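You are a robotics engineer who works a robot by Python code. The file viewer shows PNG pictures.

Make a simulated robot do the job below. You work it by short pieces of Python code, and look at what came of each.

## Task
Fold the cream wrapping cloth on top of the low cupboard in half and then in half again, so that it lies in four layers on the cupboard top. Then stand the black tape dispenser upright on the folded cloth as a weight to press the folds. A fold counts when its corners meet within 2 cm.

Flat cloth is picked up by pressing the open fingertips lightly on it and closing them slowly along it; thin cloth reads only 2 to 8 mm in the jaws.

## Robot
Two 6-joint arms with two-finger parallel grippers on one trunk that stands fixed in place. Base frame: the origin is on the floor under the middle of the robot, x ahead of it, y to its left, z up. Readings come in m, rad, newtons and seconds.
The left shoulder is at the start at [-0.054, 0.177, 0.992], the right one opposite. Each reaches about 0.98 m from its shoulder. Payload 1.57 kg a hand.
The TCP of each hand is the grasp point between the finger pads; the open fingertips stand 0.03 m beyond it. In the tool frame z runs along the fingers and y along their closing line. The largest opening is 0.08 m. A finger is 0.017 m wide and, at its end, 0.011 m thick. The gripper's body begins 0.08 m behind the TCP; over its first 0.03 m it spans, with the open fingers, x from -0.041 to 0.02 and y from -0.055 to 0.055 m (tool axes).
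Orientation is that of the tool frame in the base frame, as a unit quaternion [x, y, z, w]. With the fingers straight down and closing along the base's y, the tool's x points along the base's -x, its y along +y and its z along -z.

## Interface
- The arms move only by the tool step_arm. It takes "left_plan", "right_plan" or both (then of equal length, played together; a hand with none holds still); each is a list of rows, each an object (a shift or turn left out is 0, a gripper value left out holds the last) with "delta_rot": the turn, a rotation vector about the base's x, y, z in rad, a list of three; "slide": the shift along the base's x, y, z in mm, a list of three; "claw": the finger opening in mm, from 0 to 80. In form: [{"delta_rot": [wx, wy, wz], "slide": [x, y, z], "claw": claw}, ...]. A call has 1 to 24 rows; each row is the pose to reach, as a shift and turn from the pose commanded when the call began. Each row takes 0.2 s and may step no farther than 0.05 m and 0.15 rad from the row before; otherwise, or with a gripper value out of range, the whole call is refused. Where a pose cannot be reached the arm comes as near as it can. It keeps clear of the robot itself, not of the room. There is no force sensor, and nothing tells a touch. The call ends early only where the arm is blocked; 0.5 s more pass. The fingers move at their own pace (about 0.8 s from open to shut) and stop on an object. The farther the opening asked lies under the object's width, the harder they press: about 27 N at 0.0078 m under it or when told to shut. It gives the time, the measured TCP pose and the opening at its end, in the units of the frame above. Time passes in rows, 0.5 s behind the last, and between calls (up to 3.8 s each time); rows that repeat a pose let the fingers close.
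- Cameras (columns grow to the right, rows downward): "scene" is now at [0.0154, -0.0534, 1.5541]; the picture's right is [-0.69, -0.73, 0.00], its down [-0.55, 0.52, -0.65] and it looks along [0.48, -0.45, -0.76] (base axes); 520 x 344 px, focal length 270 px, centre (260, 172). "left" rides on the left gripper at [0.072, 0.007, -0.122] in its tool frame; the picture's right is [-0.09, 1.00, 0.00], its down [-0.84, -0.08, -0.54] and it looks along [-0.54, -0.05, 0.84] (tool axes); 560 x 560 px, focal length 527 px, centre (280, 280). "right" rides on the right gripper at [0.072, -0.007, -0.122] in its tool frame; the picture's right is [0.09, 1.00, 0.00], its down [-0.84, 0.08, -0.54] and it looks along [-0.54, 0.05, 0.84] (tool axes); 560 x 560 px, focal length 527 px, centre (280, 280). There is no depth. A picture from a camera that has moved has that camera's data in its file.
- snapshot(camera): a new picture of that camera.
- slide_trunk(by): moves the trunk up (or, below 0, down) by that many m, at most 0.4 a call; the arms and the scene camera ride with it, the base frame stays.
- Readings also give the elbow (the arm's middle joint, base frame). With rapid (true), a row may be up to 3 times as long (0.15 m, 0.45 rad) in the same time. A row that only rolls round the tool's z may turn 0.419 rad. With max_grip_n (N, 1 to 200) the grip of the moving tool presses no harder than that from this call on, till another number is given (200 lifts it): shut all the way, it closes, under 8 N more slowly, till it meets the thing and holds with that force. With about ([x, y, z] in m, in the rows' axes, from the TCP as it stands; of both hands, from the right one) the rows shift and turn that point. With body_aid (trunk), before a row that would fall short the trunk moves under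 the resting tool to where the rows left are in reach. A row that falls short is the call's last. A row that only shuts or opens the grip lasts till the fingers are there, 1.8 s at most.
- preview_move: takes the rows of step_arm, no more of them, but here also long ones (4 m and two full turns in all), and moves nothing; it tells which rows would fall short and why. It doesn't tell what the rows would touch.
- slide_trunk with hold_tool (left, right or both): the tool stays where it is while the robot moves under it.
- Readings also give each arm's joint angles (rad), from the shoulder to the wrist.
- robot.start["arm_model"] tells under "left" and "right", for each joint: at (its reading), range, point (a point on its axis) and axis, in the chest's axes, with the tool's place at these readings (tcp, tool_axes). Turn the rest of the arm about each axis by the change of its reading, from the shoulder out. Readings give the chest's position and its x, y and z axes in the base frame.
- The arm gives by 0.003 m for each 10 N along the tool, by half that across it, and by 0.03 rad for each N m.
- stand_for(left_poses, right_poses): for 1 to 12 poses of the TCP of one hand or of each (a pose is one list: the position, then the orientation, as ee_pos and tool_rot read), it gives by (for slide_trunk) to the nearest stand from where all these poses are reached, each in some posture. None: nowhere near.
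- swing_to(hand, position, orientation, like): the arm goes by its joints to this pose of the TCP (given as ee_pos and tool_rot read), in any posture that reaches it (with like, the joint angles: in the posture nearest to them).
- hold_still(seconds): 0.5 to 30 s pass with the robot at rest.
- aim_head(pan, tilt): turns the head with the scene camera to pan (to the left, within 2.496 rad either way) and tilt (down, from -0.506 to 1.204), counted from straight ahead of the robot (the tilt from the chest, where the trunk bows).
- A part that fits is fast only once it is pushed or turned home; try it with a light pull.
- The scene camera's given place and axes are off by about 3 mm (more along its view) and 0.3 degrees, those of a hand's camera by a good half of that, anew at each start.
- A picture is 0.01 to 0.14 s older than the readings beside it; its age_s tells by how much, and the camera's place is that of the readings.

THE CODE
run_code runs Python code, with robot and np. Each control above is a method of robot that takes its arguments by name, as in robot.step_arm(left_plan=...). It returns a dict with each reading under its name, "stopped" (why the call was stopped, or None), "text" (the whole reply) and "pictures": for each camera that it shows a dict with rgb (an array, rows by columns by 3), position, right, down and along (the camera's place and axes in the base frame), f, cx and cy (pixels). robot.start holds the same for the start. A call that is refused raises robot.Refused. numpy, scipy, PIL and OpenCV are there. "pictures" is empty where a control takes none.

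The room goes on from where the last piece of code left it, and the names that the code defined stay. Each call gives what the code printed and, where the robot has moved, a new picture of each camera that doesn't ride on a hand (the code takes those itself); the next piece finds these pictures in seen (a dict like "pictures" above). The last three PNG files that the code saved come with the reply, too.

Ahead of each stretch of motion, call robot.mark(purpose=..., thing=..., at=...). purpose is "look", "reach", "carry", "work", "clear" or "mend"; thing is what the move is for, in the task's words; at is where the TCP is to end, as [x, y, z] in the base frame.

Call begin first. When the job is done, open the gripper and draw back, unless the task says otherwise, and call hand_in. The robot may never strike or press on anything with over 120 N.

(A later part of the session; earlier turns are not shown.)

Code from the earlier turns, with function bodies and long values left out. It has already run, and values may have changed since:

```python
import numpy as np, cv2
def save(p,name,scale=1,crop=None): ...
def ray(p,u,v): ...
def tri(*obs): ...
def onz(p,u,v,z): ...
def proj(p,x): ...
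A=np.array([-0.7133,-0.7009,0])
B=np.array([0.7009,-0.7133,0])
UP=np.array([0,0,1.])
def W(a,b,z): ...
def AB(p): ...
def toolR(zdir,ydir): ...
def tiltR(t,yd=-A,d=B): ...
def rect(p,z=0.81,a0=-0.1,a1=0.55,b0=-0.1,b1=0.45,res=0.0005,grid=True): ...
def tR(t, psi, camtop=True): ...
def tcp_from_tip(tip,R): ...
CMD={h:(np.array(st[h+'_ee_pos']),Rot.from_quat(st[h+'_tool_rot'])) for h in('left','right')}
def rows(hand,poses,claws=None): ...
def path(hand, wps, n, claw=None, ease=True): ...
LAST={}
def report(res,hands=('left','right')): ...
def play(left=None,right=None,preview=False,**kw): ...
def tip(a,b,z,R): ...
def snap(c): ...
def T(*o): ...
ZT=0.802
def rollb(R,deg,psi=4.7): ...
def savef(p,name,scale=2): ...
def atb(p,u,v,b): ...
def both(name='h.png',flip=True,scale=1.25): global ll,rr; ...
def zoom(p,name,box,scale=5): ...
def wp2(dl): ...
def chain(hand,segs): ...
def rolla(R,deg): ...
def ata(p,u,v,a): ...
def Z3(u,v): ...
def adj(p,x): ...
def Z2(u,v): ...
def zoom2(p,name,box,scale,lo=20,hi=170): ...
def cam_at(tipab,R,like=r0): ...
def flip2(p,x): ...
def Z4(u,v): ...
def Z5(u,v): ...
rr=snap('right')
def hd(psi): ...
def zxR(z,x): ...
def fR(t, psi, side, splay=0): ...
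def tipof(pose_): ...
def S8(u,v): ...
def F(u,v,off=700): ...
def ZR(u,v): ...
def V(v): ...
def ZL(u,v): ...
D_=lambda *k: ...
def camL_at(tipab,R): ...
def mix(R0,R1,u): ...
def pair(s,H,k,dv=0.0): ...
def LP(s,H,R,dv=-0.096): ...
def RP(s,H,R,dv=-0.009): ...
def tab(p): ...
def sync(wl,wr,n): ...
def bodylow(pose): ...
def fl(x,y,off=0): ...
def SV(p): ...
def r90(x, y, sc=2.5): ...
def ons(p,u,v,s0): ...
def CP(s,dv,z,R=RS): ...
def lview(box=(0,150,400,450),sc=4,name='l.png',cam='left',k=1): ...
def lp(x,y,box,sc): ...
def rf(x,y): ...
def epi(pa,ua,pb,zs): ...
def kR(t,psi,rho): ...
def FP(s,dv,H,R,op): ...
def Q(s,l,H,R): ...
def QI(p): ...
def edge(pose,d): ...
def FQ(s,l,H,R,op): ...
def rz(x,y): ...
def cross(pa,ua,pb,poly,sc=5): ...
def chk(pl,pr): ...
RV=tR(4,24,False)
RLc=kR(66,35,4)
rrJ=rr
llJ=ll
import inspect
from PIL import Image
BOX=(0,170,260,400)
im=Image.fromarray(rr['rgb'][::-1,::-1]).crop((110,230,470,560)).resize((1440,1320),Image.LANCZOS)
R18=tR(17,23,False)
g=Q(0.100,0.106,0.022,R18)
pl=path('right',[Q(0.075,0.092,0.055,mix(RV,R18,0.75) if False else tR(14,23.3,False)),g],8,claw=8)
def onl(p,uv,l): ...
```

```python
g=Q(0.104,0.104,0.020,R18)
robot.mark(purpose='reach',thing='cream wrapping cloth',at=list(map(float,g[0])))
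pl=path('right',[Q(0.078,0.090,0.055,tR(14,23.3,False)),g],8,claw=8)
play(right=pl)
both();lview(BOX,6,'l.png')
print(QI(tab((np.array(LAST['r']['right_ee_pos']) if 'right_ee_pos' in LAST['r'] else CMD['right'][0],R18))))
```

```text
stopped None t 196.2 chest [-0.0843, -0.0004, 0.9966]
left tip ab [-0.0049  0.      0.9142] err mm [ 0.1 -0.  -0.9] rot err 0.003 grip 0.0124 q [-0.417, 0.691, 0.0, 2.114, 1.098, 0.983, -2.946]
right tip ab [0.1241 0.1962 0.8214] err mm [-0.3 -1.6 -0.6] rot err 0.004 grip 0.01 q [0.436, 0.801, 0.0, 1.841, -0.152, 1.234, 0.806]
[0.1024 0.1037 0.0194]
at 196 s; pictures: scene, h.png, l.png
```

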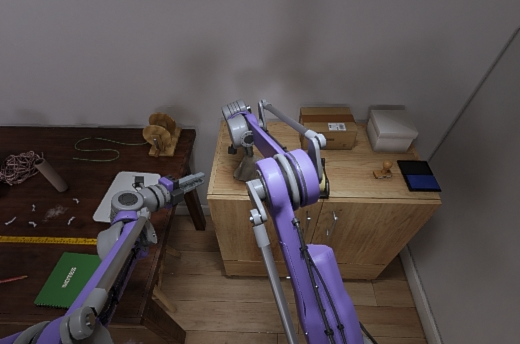

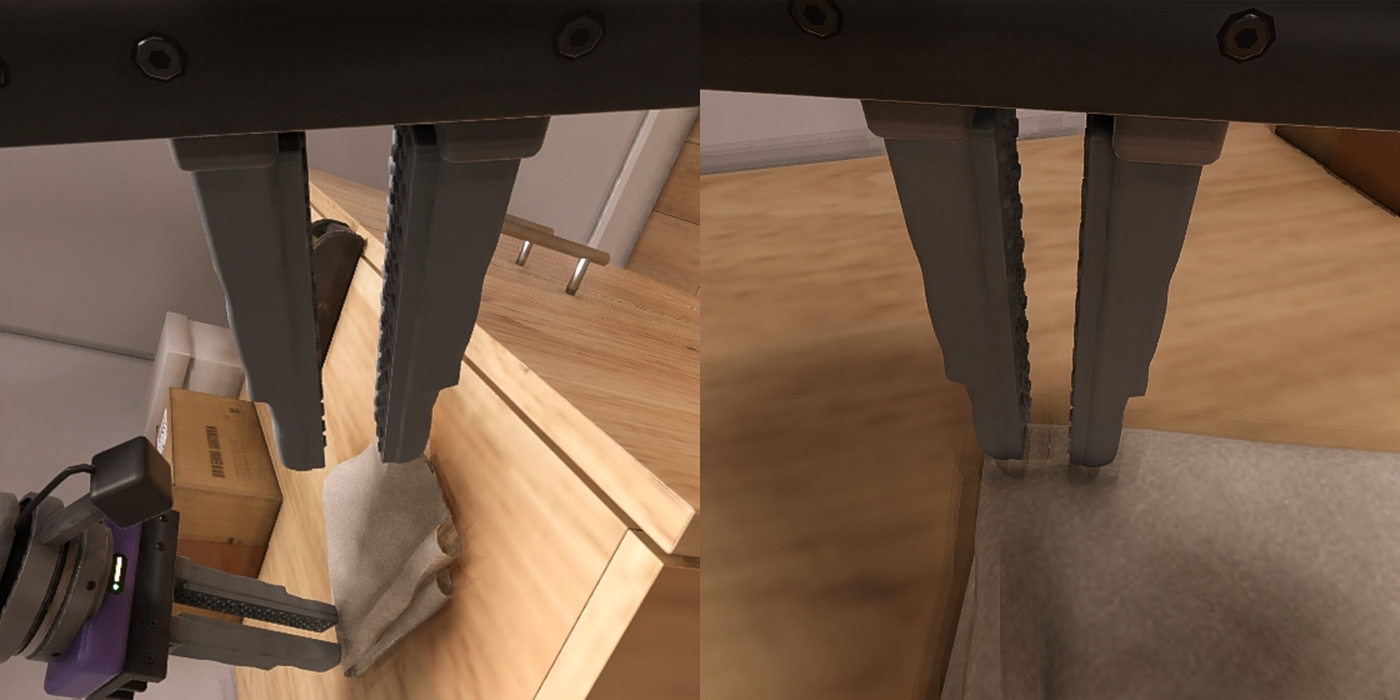

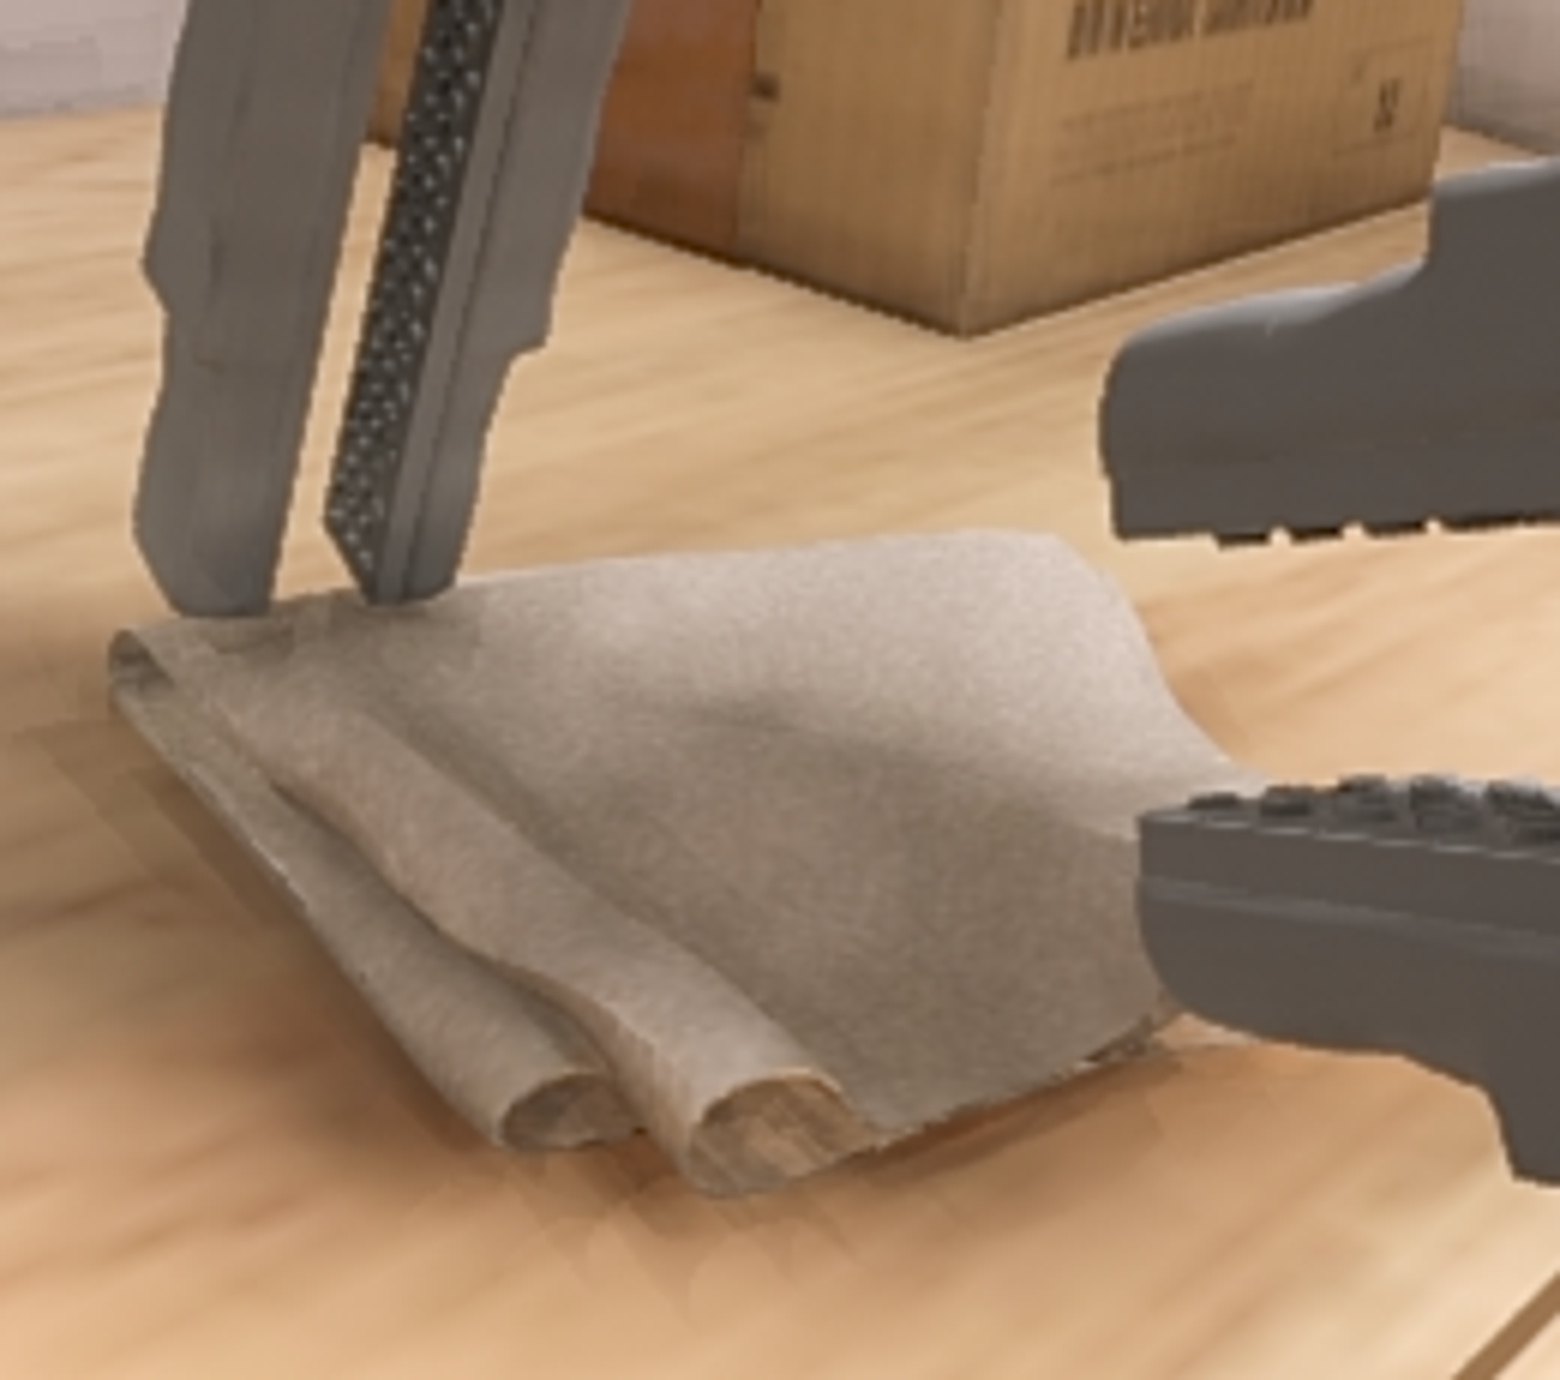

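```python
g=Q(0.117,0.104,0.0100,R18)
robot.mark(purpose='work',thing='cream wrapping cloth',at=list(map(float,g[0])))
pl=path('right',[Q(0.1065,0.104,0.0125,R18),Q(0.111,0.104,0.0108,R18),g],8)
play(right=pl)
both();lview(BOX,6,'l.png')
```

```text
stopped None t 198.2 chest [-0.0843, -0.0004, 0.9966]
left tip ab [-0.0049  0.      0.9142] err mm [ 0.1 -0.  -0.9] rot err 0.003 grip 0.0124 q [-0.417, 0.691, 0.0, 2.114, 1.098, 0.983, -2.946]
right tip ab [0.1298 0.2087 0.8112] err mm [ 0.4 -1.  -0.8] rot err 0.005 grip 0.0082 q [0.449, 0.845, 0.0, 1.836, -0.147, 1.232, 0.794]
at 198 s; pictures: scene, h.png, l.png
```

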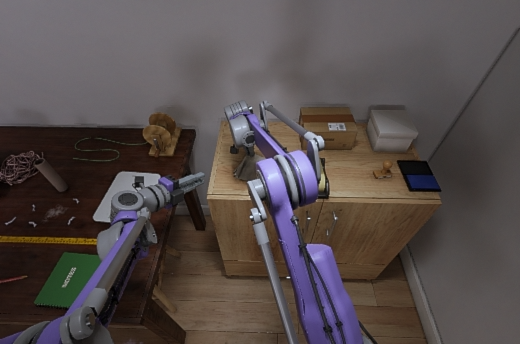

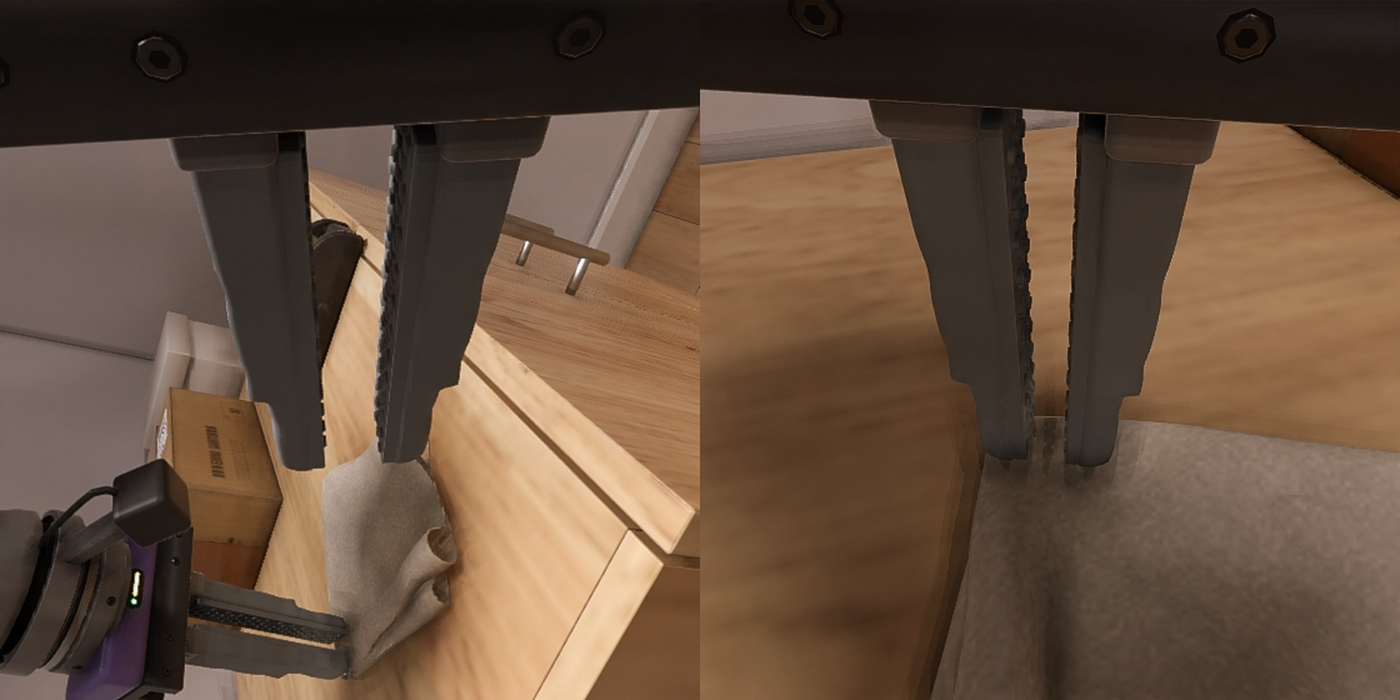

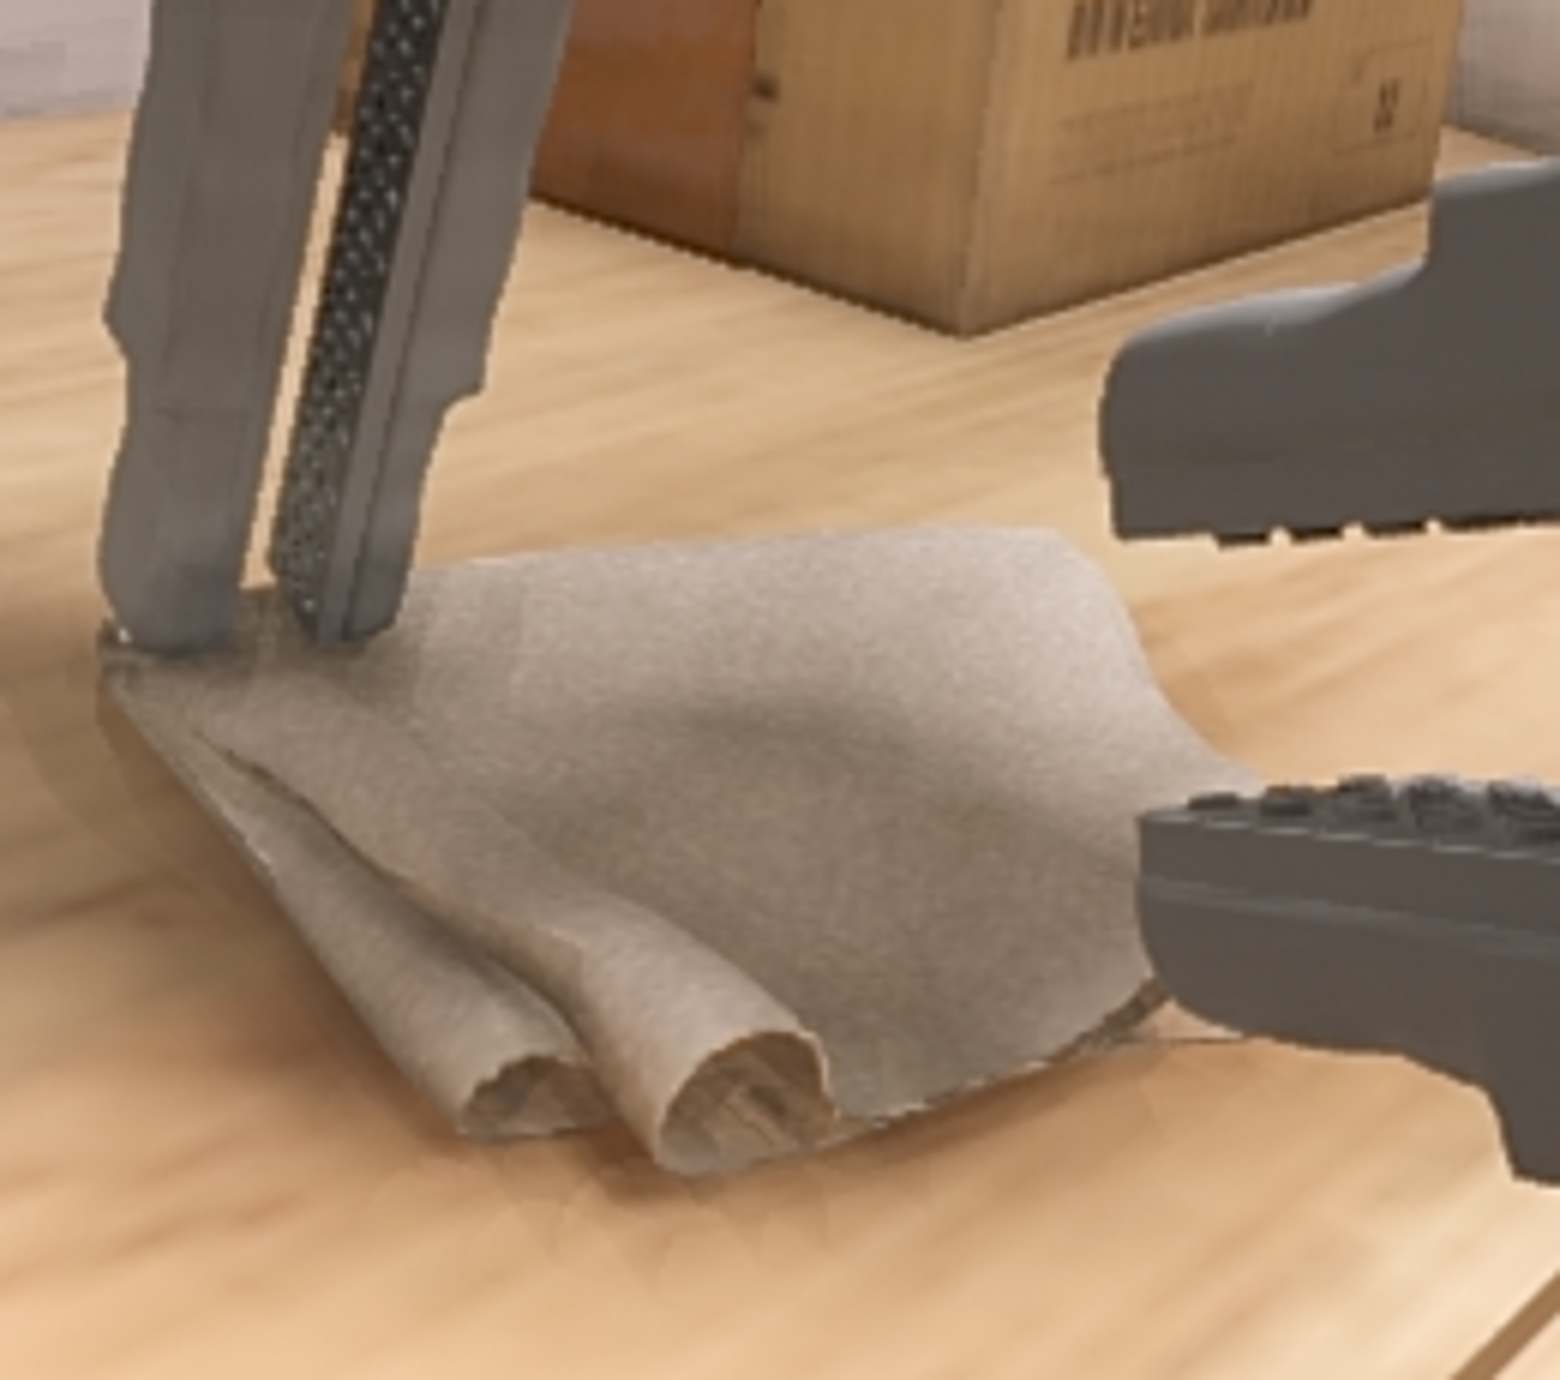

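```python
def LZ(xy,H,box=BOX,sc=6,p=None):
    p=ll if p is None else p
    x=AB(onz(p,*lp(*xy,box,sc),ZT+H));return x[:2].round(4),QI(x)
print('cam',AB(ll['position']).round(3))
for nm,xy,H in [('NM bottom-left',(462,1130),0.000),('NM bottom',(520,1138),-0.001),('NM bottom r',(610,1122),-0.001),('NM top',(530,1055),0.009),('NM top',(530,1055),0.011),('FM bottom',(690,1172),0.0),('FM bottom',(690,1172),0.002),('FM left',(660,1120),0.006),('FM top',(770,1032),0.016),('lower left side',(380,1035),0.001),('lower left side',(270,890),0.001),('fold base',(105,690),0.001)]:
    print(nm,H,*LZ(xy,H))
print('before');
for nm,xy,H in [('NM bottom',(545,1150),-0.001),('FM bottom',(720,1197),0.0),('FM bottom',(720,1197),0.002)]:
    print(nm,H,*LZ(xy,H))
print(RLc.as_matrix().T@np.array([A,B,UP]).T)
Image.fromarray(rr['rgb'][::-1,::-1]).crop((130,300,430,560)).resize((1200,1040),Image.LANCZOS).save('r.png')
```

```text
cam [-0.143 -0.072  0.979]
NM bottom-left 0.0 [0.0734 0.1204] [0.0107 0.1216 0.    ]
NM bottom -0.001 [0.0773 0.1166] [ 0.0093  0.1165 -0.001 ]
NM bottom r -0.001 [0.0855 0.1124] [ 0.0098  0.1072 -0.001 ]
NM top 0.009 [0.0769 0.1159] [0.0085 0.1166 0.009 ]
NM top 0.011 [0.0743 0.1136] [0.0052 0.1181 0.011 ]
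FM bottom 0.0 [0.0824 0.0996] [-0.003   0.1051  0.    ]
FM bottom 0.002 [0.0799 0.0977] [-0.0059  0.1068  0.002 ]
FM left 0.006 [0.0801 0.1021] [-0.002   0.1083  0.006 ]
FM top 0.016 [0.0868 0.0953] [-0.0046  0.0994  0.016 ]
lower left side 0.001 [0.0801 0.1379] [0.0293 0.1221 0.001 ]
lower left side 0.001 [0.0946 0.1682] [0.0631 0.1203 0.001 ]
fold base 0.001 [0.117  0.2186] [0.1184 0.1188 0.001 ]
before
NM bottom -0.001 [0.0773 0.1133] [ 0.0064  0.1152 -0.001 ]
FM bottom 0.0 [0.0809 0.0946] [-0.0082  0.1046  0.    ]
FM bottom 0.002 [0.0784 0.0927] [-0.0111  0.1063  0.002 ]
[[-0.83345409  0.54895423 -0.06372601]
 [ 0.17558456  0.37238096  0.91132446]
 [ 0.52400577  0.74835779 -0.40672685]]
at 198 s; pictures: r.png
```

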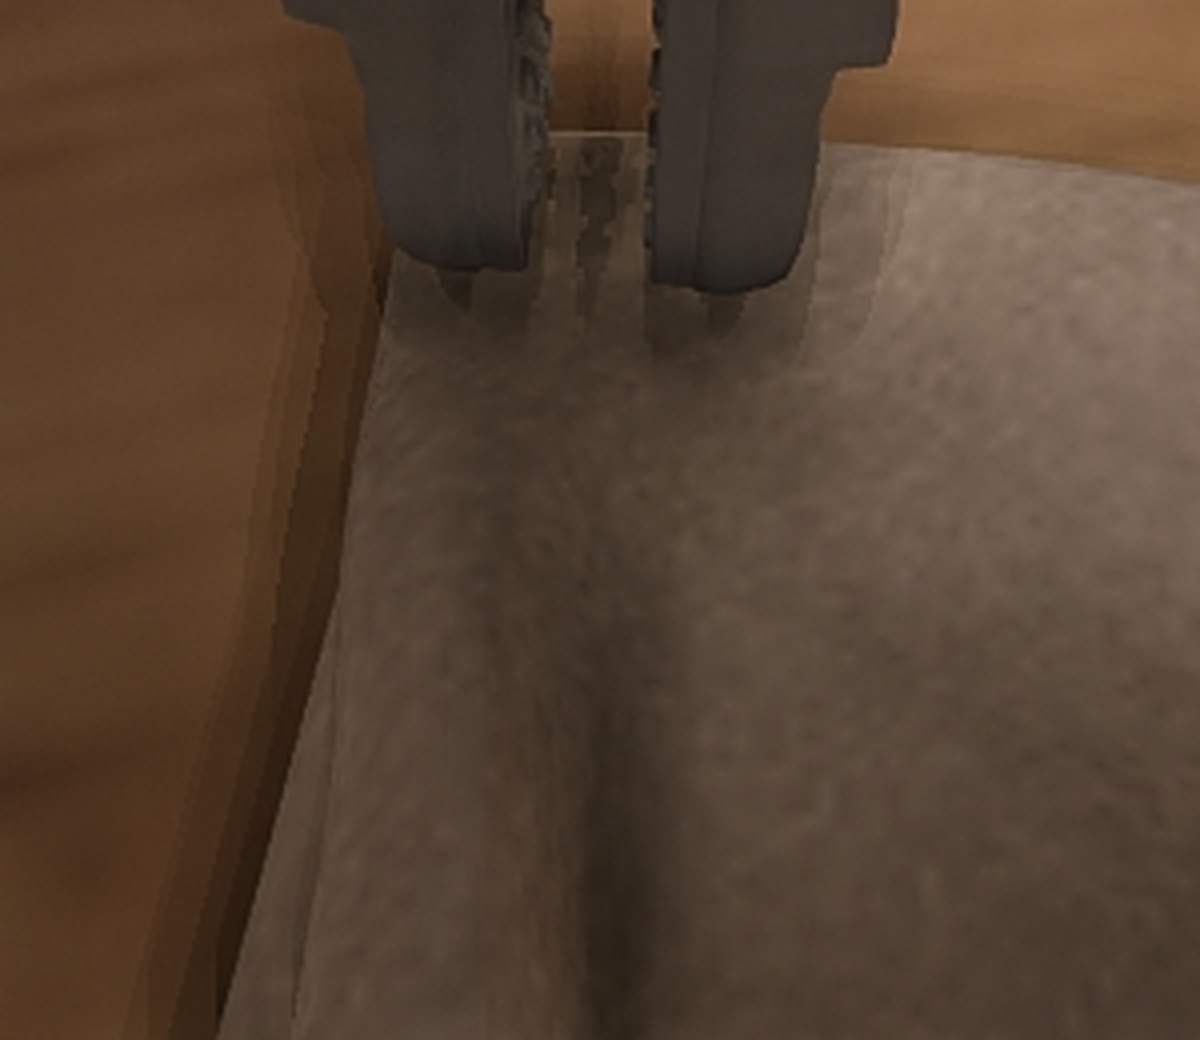

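```python
for nm,r_,l_ in [('NM',(110+110/4,230+925/4),(497,1122)),('FM',(110+155/4,230+1095/4),(692,1145))]:
    x,e=T((rrJ,*rf(*r_)),(llJ,*lp(*l_,BOX,6)));print(nm,x,e,QI(x))
    for H in(0.0,0.004,0.008): print('  right cam',H,QI(AB(onz(rrJ,*rf(*r_),ZT+H))))
# current: the lower strip's left outline and the upper tube's outline in the right picture
for xy in[(218,1020),(270,820),(335,610),(292,1030),(320,830)]:
    print(xy,[QI(AB(onz(rr,*rf(130+xy[0]/4,300+xy[1]/4),ZT+H))) for H in(0.003,0.010)])
```

```text
NM [0.068  0.1118 0.8091] [0.0003, 0.0003] [0.0005 0.1233 0.0071]
  right cam 0.0 [0.0026 0.1256 0.    ]
  right cam 0.004 [0.0015 0.1245 0.004 ]
  right cam 0.008 [0.0004 0.1233 0.008 ]
FM [0.0703 0.0913 0.8145] [0.0007, 0.0007] [-0.0163  0.1132  0.0125]
  right cam 0.0 [-0.0133  0.117   0.    ]
  right cam 0.004 [-0.0141  0.116   0.004 ]
  right cam 0.008 [-0.015  0.115  0.008]
(218, 1020) [array([0.0516, 0.1231, 0.003 ]), array([0.049 , 0.1218, 0.01  ])]
(270, 820) [array([0.0639, 0.1224, 0.003 ]), array([0.0607, 0.1212, 0.01  ])]
(335, 610) [array([0.0791, 0.1209, 0.003 ]), array([0.0751, 0.1198, 0.01  ])]
(292, 1030) [array([0.052 , 0.1186, 0.003 ]), array([0.0494, 0.1176, 0.01  ])]
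(320, 830) [array([0.0639, 0.1191, 0.003 ]), array([0.0607, 0.1181, 0.01  ])]
at 198 s; pictures: none, as the robot has not moved
```

```python
for t,psi,rho in[(55,38,-8),(58,38,-8),(58,34,-8),(61,38,-8),(55,32,-8)]:
    R=kR(t,psi,rho);g=Q(0.0256,0.1235,0.012,R)
    print(t,psi,rho,round(bodylow(g),3),end=' ')
    play(left=path('left',[Q(0.01,0.125,0.04,R),g],10),preview=True)
print(robot.start['arm_model']['left'].keys() if isinstance(robot.start['arm_model']['left'],dict) else '')
am=robot.start['arm_model']['left'];print([j['range'] for j in am['joints']] if 'joints' in am else am)
```

```text
55 38 -8 0.026 every row is in reach
58 38 -8 0.019 every row is in reach
58 34 -8 0.019 every row is in reach
61 38 -8 0.013 every row is in reach
55 32 -8 0.026 every row is in reach
dict_keys(['at', 'range', 'point', 'axis', 'slides', 'tcp', 'tool_axes'])
{'at': [-0.37053, 0.21223, 0.0, 1.54339, -0.05184, 1.43815, 0.37402], 'range': [[-2.25147, 2.25147], [-0.90757, 1.46608], [0.0, 0.0], [0.48869, 2.9147], [-2.86234, 2.86234], [-2.00713, 2.00713], [-3.00197, 3.00197]], 'point': [[0.03, 0.1766, -0.1619], [0.03, 0.1766, 0.0], [0.0502, 0.1687, 0.1007], [0.0974, 0.1504, 0.3355], [0.3926, 0.0357, 0.3442], [0.4858, -0.0005, 0.3442], [0.495, -0.0005, 0.2798]], 'axis': [[0.0, 0.0, 1.0], [0.0, 0.0, 0.0], [0.0, 0.0, 0.0], [0.0, 0.0, 0.0], [-0.9322, 0.3621, 0.0], [0.3616, 0.9309, 0.0518], [-0.1419, 0.0, 0.9899]], 'slides': [False, False, False, False, False, False, False], 'tcp': [0.517, -0.0005, 0.1264], 'tool_axes': [[-0.9899, 0.0, -0.1419], [0.0, 1.0, 0.0], [0.1419, 0.0, -0.9899]]}
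at 198 s; pictures: scene
```

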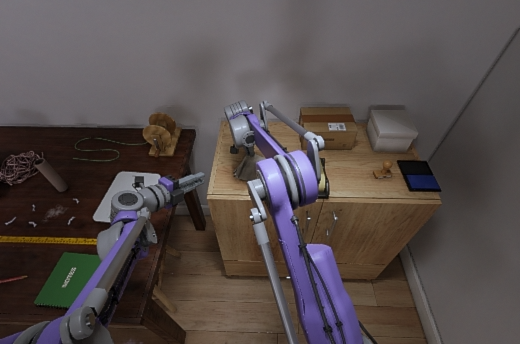

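```python
from scipy.spatial import cKDTree
def boxpts(xr,yr,zr,st=0.004):
    g=np.meshgrid(*[np.linspace(r[0],r[1],max(2,int((r[1]-r[0])/st)+1)) for r in(xr,yr,zr)]);return np.stack([x.ravel() for x in g],1)
def handpts(pose,hand,op=0.012):
    sg=1 if hand=='left' else -1
    c=np.array([0.072,0.007*sg,-0.122]);r=np.array([-0.09*sg,1,0]);d=np.array([-0.84,-0.08*sg,-0.54]);al=np.array([-0.54,-0.05*sg,0.84])
    cam=boxpts((-0.031,0.031),(-0.022,0.022),(-0.027,0.004))@np.array([r,d,al])+c
    P=np.vstack([cam,boxpts((-0.041,0.02),(-0.055,0.055),(-0.11,-0.08)),boxpts((-0.045,0.045),(-0.045,0.045),(-0.20,-0.11)),boxpts((-0.01,0.01),(-op/2-0.022,op/2+0.022),(-0.08,-0.006)),boxpts((-0.0085,0.0085),(-op/2-0.011,op/2+0.011),(-0.006,0.03))])
    return pose[1].apply(P)+pose[0]
def gap(pl,pr,ol=0.012,or_=0.008): return cKDTree(handpts(pl,'left',ol)).query(handpts(pr,'right',or_))[0].min().round(3)
for t,psi,rho in[(55,38,-8),(58,38,-8),(61,38,-8),(58,45,-8),(61,45,-8),(60,52,-8),(62,52,-8),(62,58,-8)]:
    R=kR(t,psi,rho);g=Q(0.0256,0.1235,0.012,R)
    print(t,psi,rho,round(bodylow(g),3),gap(g,CMD['right']),gap(Q(0.015,0.126,0.03,R),CMD['right']),end=' ')
    play(left=path('left',[Q(0.01,0.125,0.04,R),g],10),preview=True)
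```

```text
55 38 -8 0.026 0.011 0.01 every row is in reach
58 38 -8 0.019 0.016 0.015 every row is in reach
61 38 -8 0.013 0.023 0.021 every row is in reach
58 45 -8 0.019 0.019 0.018 left hand would fall short: row 8, 9, 10 (row 8: joint 6 at its end (1 is at the shoulder); short by 0.017 m and 0.07 rad; another posture of the arm reaches the last pose; with body_aid the robot looks for a place from which the rows are in reach)
61 45 -8 0.013 0.025 0.023 left hand would fall short: row 6, 7, 8, 9, 10 (row 6: joint 6 at its end (1 is at the shoulder); short by 0.011 m and 0.052 rad; another posture of the arm reaches the last pose; with body_aid the robot looks for a place from which the rows are in reach)
60 52 -8 0.015 0.025 0.025 left hand would fall short: row 5, 6, 7, 8, 9, 10 (row 5: joint 6 at its end (1 is at the shoulder); short by 0.023 m and 0.087 rad; the last pose is in reach with the trunk moved by 0.05 m; with body_aid the robot looks for a place from which the rows are in reach)
62 52 -8 0.011 0.03 0.029 left hand would fall short: row 5, 6, 7, 8, 9, 10 (row 5: joint 6 at its end (1 is at the shoulder); short by 0.023 m and 0.087 rad; no clear posture reaches the last pose from here; it does with the tool turned by [-0.105, -0.227, 0.454] rad about the base axes; with body_aid the robot looks for a place from which the rows are in reach)
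62 58 -8 0.011 0.033 0.032 left hand would fall short: row 4, 5, 6, 7, 8, 9, 10 (row 4: joint 6 at its end (1 is at the shoulder); short by 0.01 m and 0.07 rad; no clear posture reaches the last pose from here; it does with the tool turned by [-0.122, -0.227, 0.454] rad about the base axes; with body_aid the robot looks for a place from which the rows are in reach)
at 198 s; pictures: scene
```

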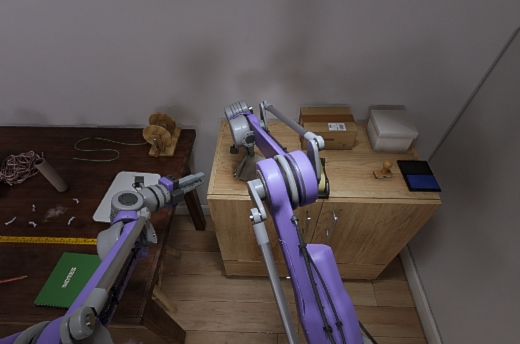

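```python
RP=kR(60,38,-8)
g=Q(0.0235,0.1255,0.027,RP)
pl=path('left',[Q(-0.035,0.140,0.052,kR(61,37.5,-5)),g],10)
print([gap(p,CMD['right']) for p in pl[0]],[round(bodylow(p),3) for p in pl[0]])
robot.mark(purpose='mend',thing='cream wrapping cloth',at=list(map(float,g[0])))
play(left=pl)
both();lview((60,100,420,460),4,'l.png')
```

```text
[np.float64(0.082), np.float64(0.071), np.float64(0.061), np.float64(0.056), np.float64(0.051), np.float64(0.044), np.float64(0.038), np.float64(0.035), np.float64(0.022), np.float64(0.012)] [np.float64(0.101), np.float64(0.093), np.float64(0.085), np.float64(0.075), np.float64(0.065), np.float64(0.056), np.float64(0.047), np.float64(0.04), np.float64(0.034), np.float64(0.03)]
stopped None t 200.6 chest [-0.0843, -0.0004, 0.9966]
left tip ab [0.0761 0.1345 0.8287] err mm [ 1.1  0.4 -0.3] rot err 0.006 grip 0.0124 q [-0.59, 1.171, 0.0, 1.847, 0.915, 0.909, -2.993]
right tip ab [0.1299 0.2086 0.8114] err mm [ 0.6 -1.2 -0.6] rot err 0.005 grip 0.0082 q [0.449, 0.843, 0.0, 1.836, -0.148, 1.232, 0.794]
at 201 s; pictures: scene, h.png, l.png
```

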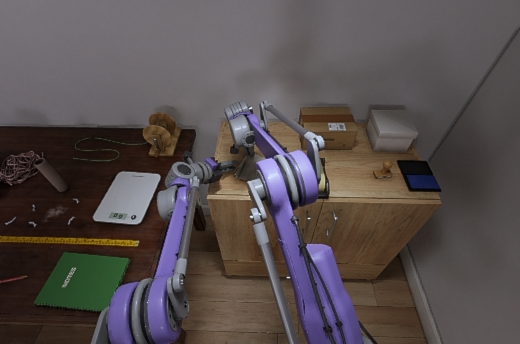

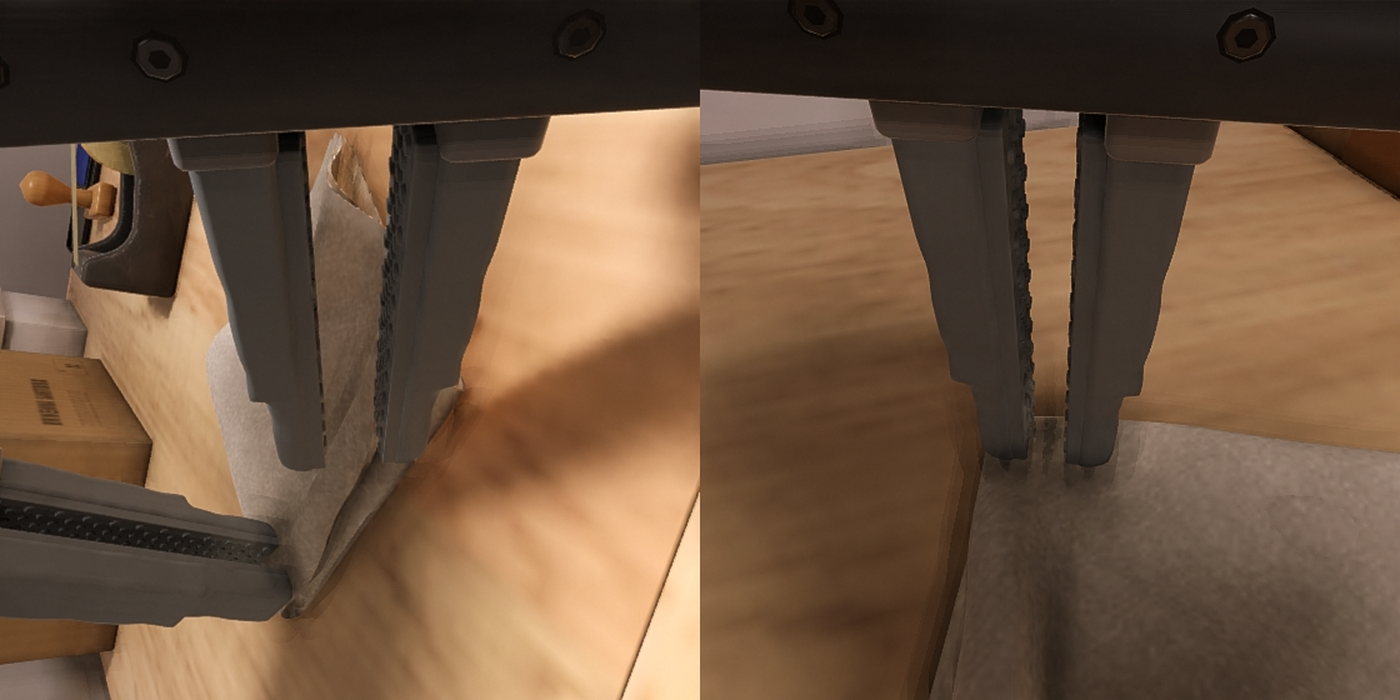

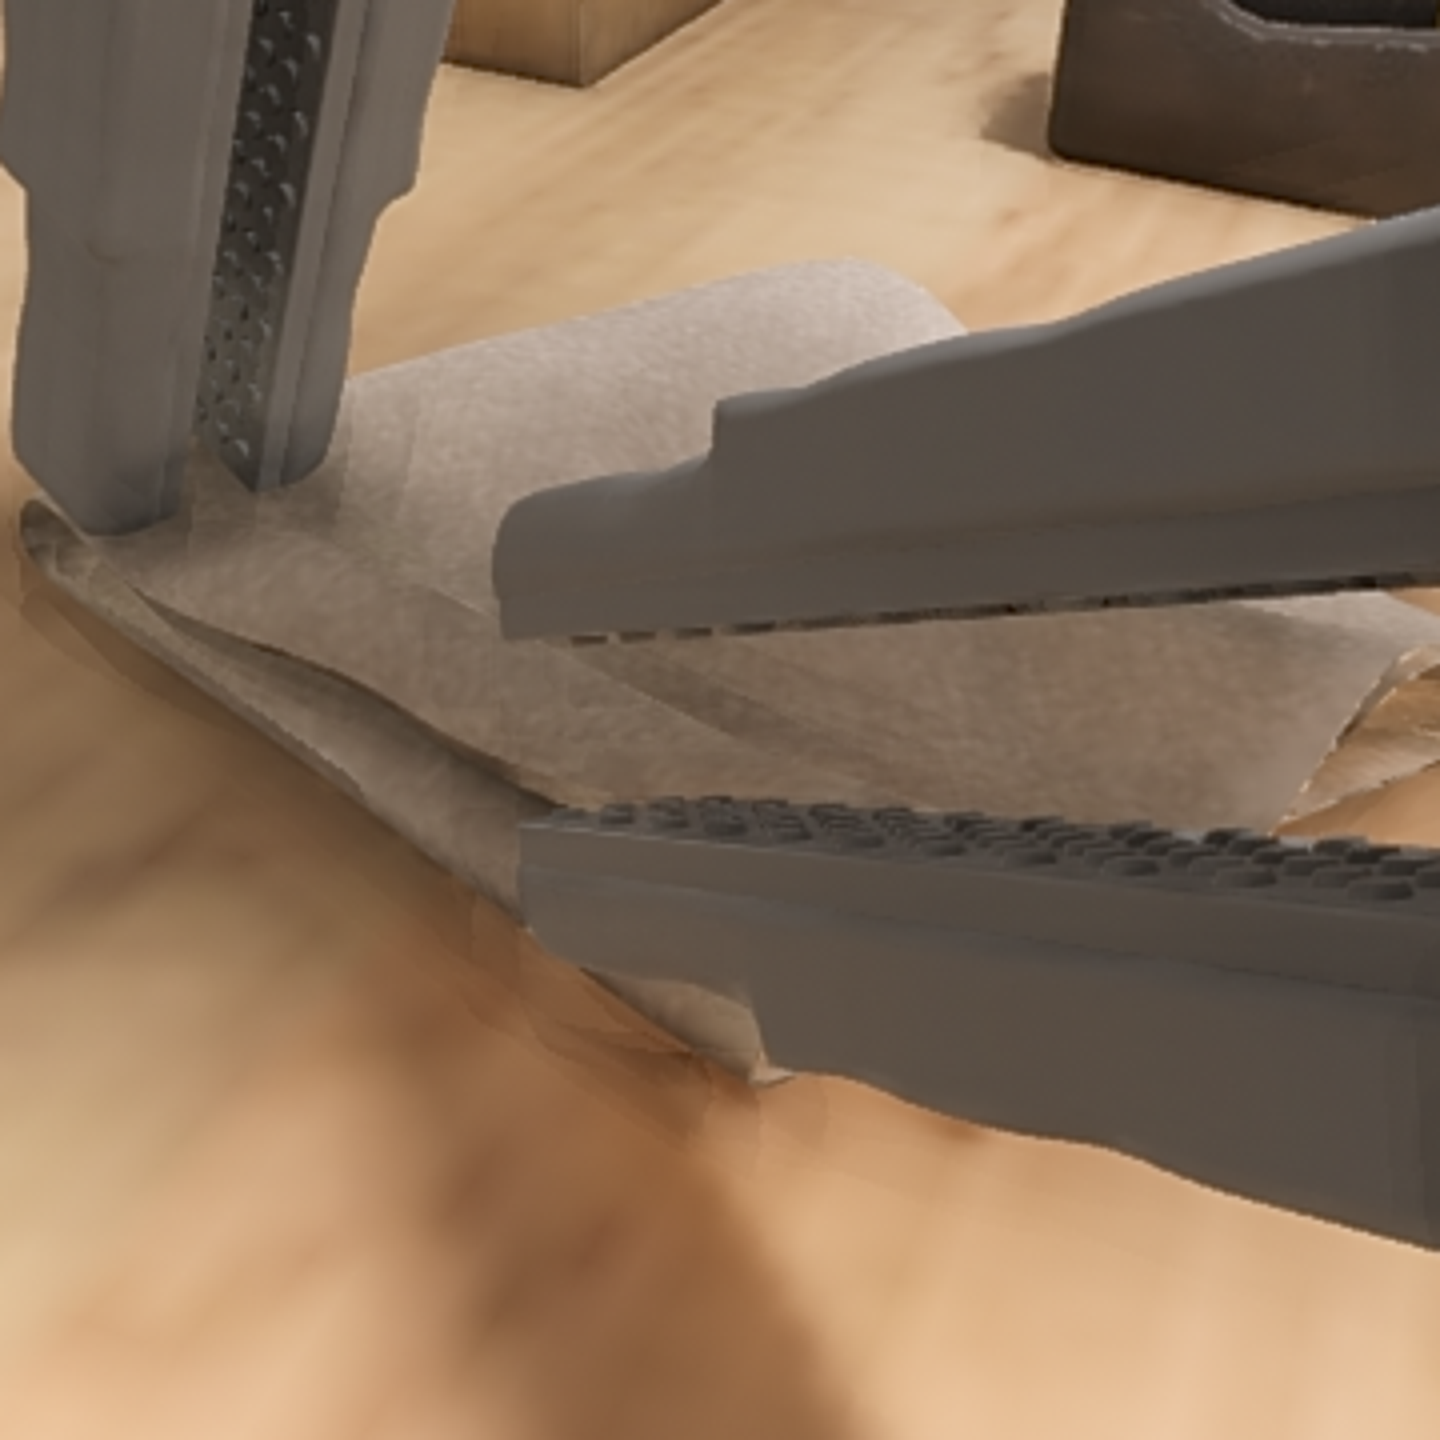

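```python
B2=(60,100,420,460)
x,e=T((llJ,*lp(462,1132,BOX,6)),(ll,*lp(757,1086,B2,4)));print('NM base',x,e,QI(x))
for xy in[(757,1086),(640,1010),(525,925),(370,805)]: print(xy,LZ(xy,0.001,B2,4))
P,R=CMD['left'];t=P+R.apply([0,0,0.03])
for nm,o in dict(rightedge=(-0.0085,-0.015,-0.002),leftedge=(0.0085,-0.015,-0.002)).items(): print(nm,QI(AB(t+R.apply(o))))
llK=ll
```

```text
NM base [0.0681 0.1161 0.8056] [0.0004, 0.0004] [0.0043 0.1248 0.0036]
(757, 1086) (array([0.0703, 0.1169]), array([0.006 , 0.1231, 0.001 ]))
(640, 1010) (array([0.0751, 0.1293]), array([0.0193, 0.1234, 0.001 ]))
(525, 925) (array([0.0816, 0.1431]), array([0.0347, 0.1227, 0.001 ]))
(370, 805) (array([0.0921, 0.1642]), array([0.0584, 0.1211, 0.001 ]))
rightedge [0.0129 0.122  0.0141]
leftedge [0.0165 0.138  0.0162]
at 201 s; pictures: none, as the robot has not moved
```

```python
g=Q(0.0245,0.1205,0.0118,RP)
robot.mark(purpose='mend',thing='cream wrapping cloth',at=list(map(float,g[0])))
pl=path('left',[Q(0.0245,0.1212,0.022,RP),g],5)
print([gap(p,CMD['right']) for p in pl[0]],bodylow(g))
play(left=pl)
both();lview(B2,4,'l.png')
```

```text
[np.float64(0.012), np.float64(0.013), np.float64(0.016), np.float64(0.019), np.float64(0.021)] 0.014688957350219911
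stopped None t 202.0 chest [-0.0846, -0.0001, 0.9966]
left tip ab [0.0794 0.1345 0.8164] err mm [-0.3  1.8  2.4] rot err 0.007 grip 0.0109 q [-0.593, 1.189, 0.0, 1.878, 0.918, 0.902, -2.995]
right tip ab [0.1299 0.2082 0.8116] err mm [ 0.6 -1.6 -0.4] rot err 0.005 grip 0.0082 q [0.449, 0.845, 0.0, 1.838, -0.148, 1.232, 0.794]
at 202 s; pictures: scene, h.png, l.png
```

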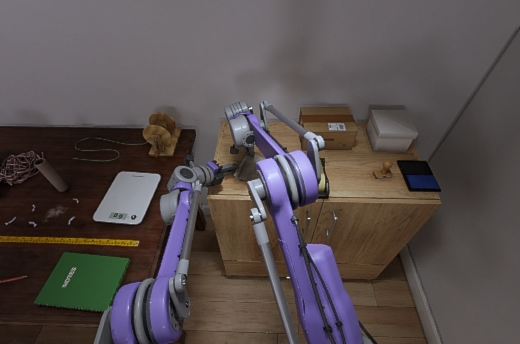

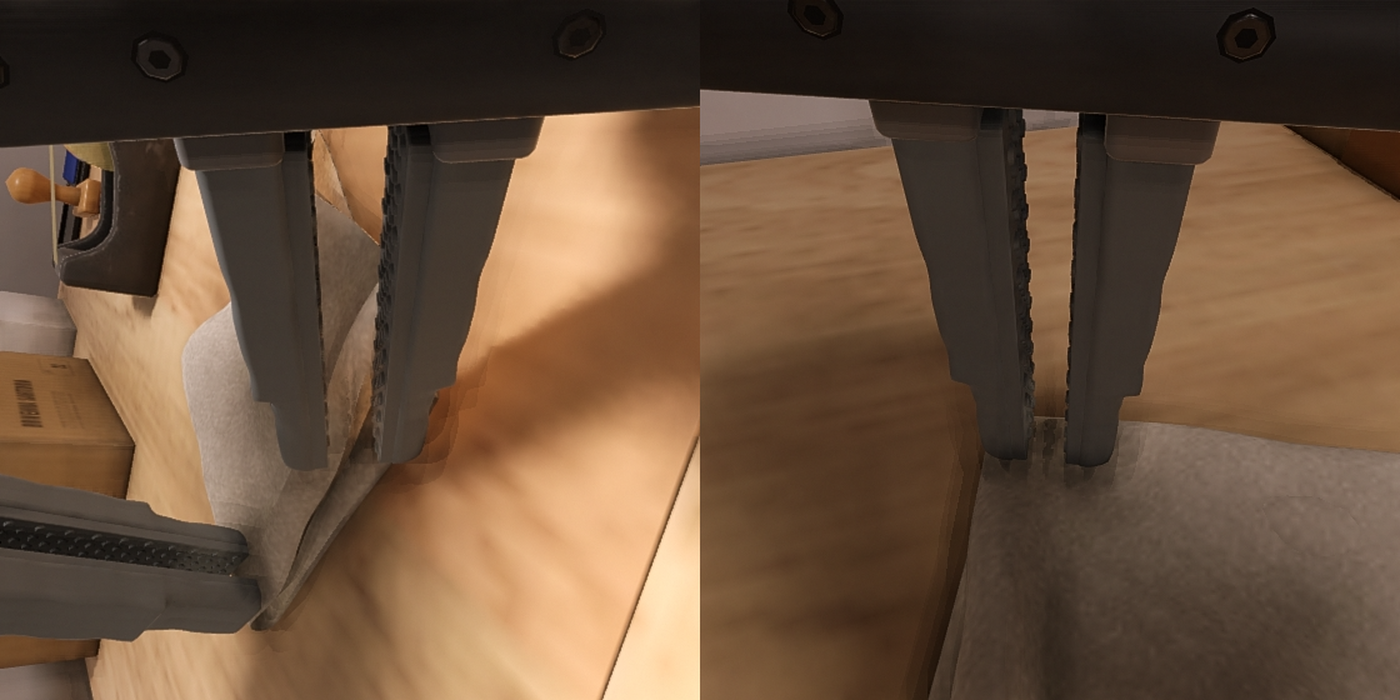

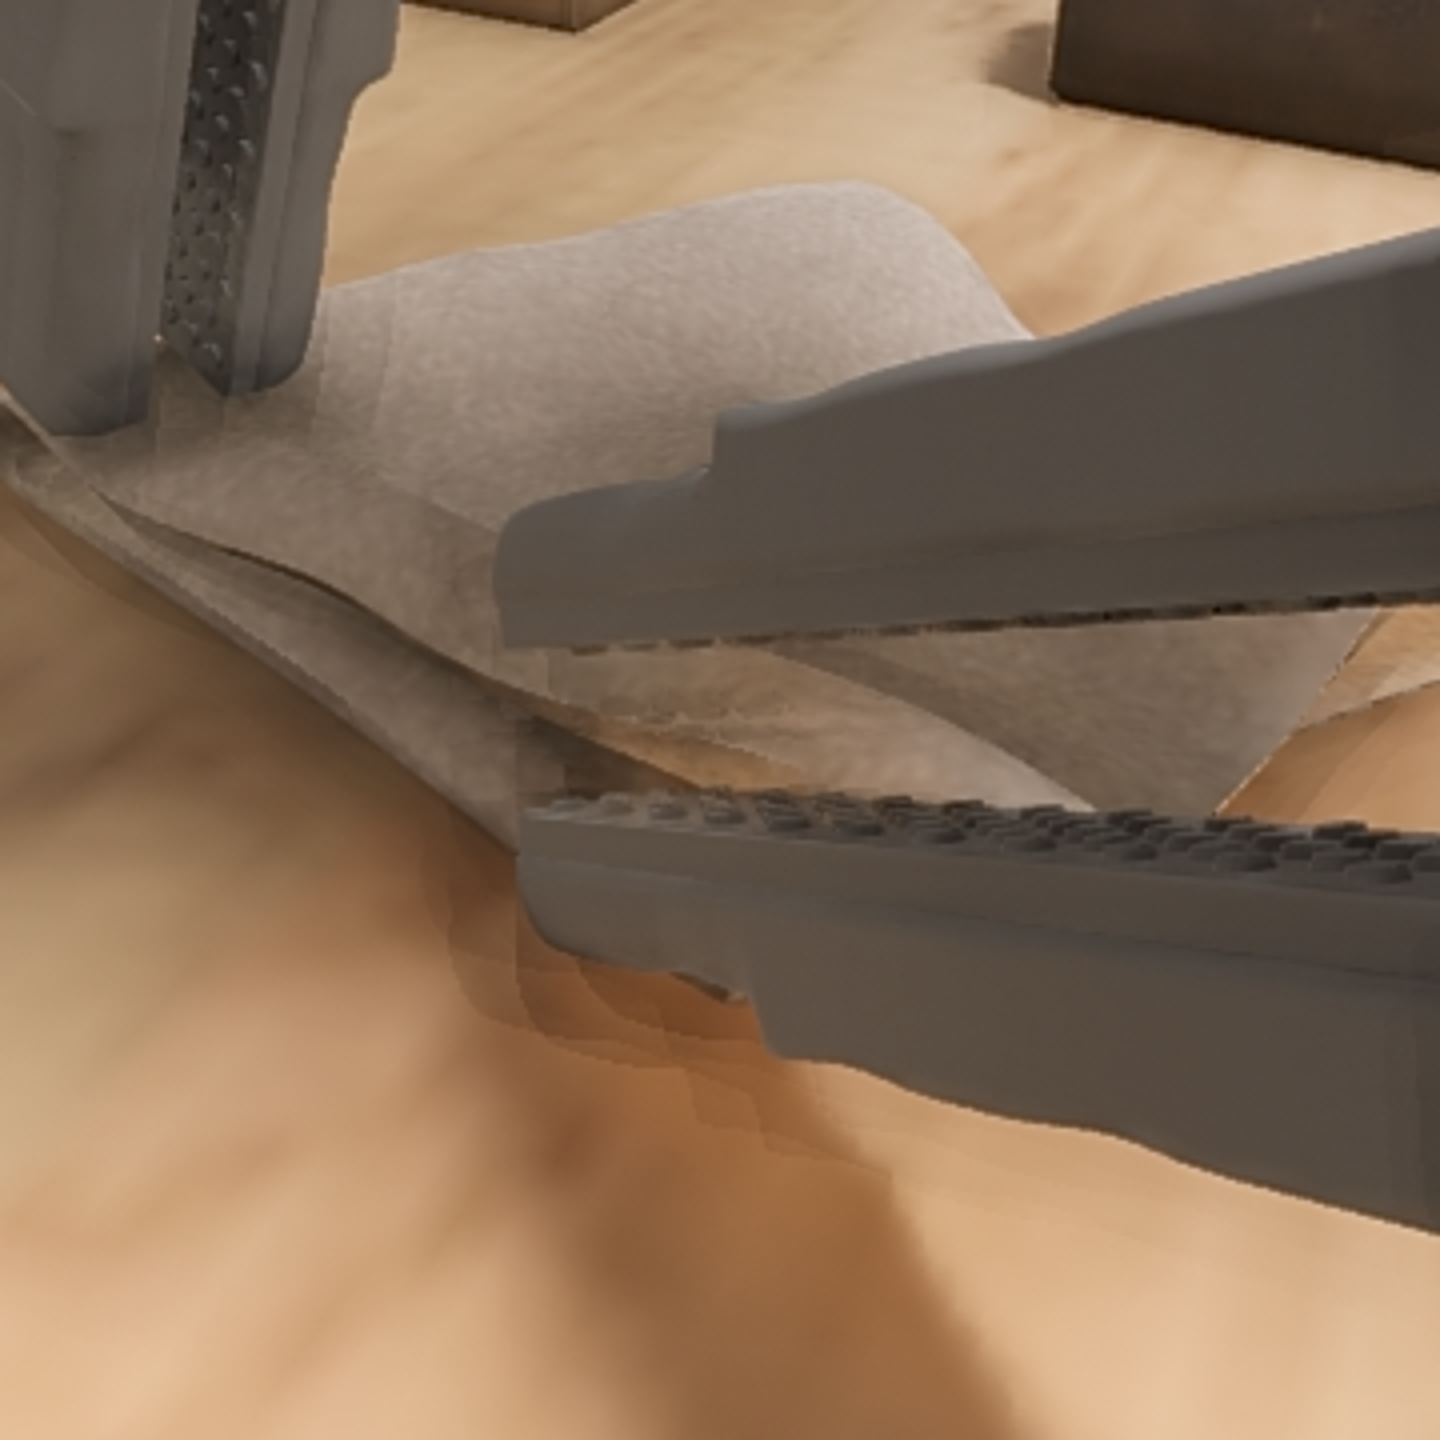

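```python
for xy in[(728,1000),(515,850),(350,720),(1225,800)]: print(xy,LZ(xy,0.002,B2,4))
llL=ll;rrL=rr
g=Q(0.129,0.104,0.0085,R18)
robot.mark(purpose='mend',thing='cream wrapping cloth',at=list(map(float,g[0])))
play(right=path('right',[Q(0.123,0.104,0.0094,R18),g],6))
both();B3=(20,100,420,420);lview(B3,4,'l.png')
for xy in[(728,1000)]: print(xy,LZ(xy,0.002,B2,4))
```

```text
(728, 1000) (array([0.0686, 0.1184]), array([0.0066, 0.1253, 0.002 ]))
(515, 850) (array([0.0794, 0.1413]), array([0.032 , 0.1241, 0.002 ]))
(350, 720) (array([0.0911, 0.163 ]), array([0.0568, 0.1216, 0.002 ]))
(1225, 800) (array([0.1139, 0.0872]), array([0.0019, 0.0711, 0.002 ]))
stopped None t 203.4 chest [-0.0847, -0.0001, 0.9965]
left tip ab [0.0794 0.1345 0.8165] err mm [-0.2  1.7  2.5] rot err 0.008 grip 0.011 q [-0.593, 1.187, 0.0, 1.88, 0.918, 0.901, -2.997]
right tip ab [0.1333 0.2203 0.8101] err mm [-0.6 -0.6 -0.4] rot err 0.005 grip 0.0082 q [0.459, 0.878, 0.0, 1.812, -0.143, 1.23, 0.782]
(728, 1000) (array([0.0688, 0.1184]), array([0.0066, 0.125 , 0.002 ]))
at 203 s; pictures: scene, h.png, l.png
```

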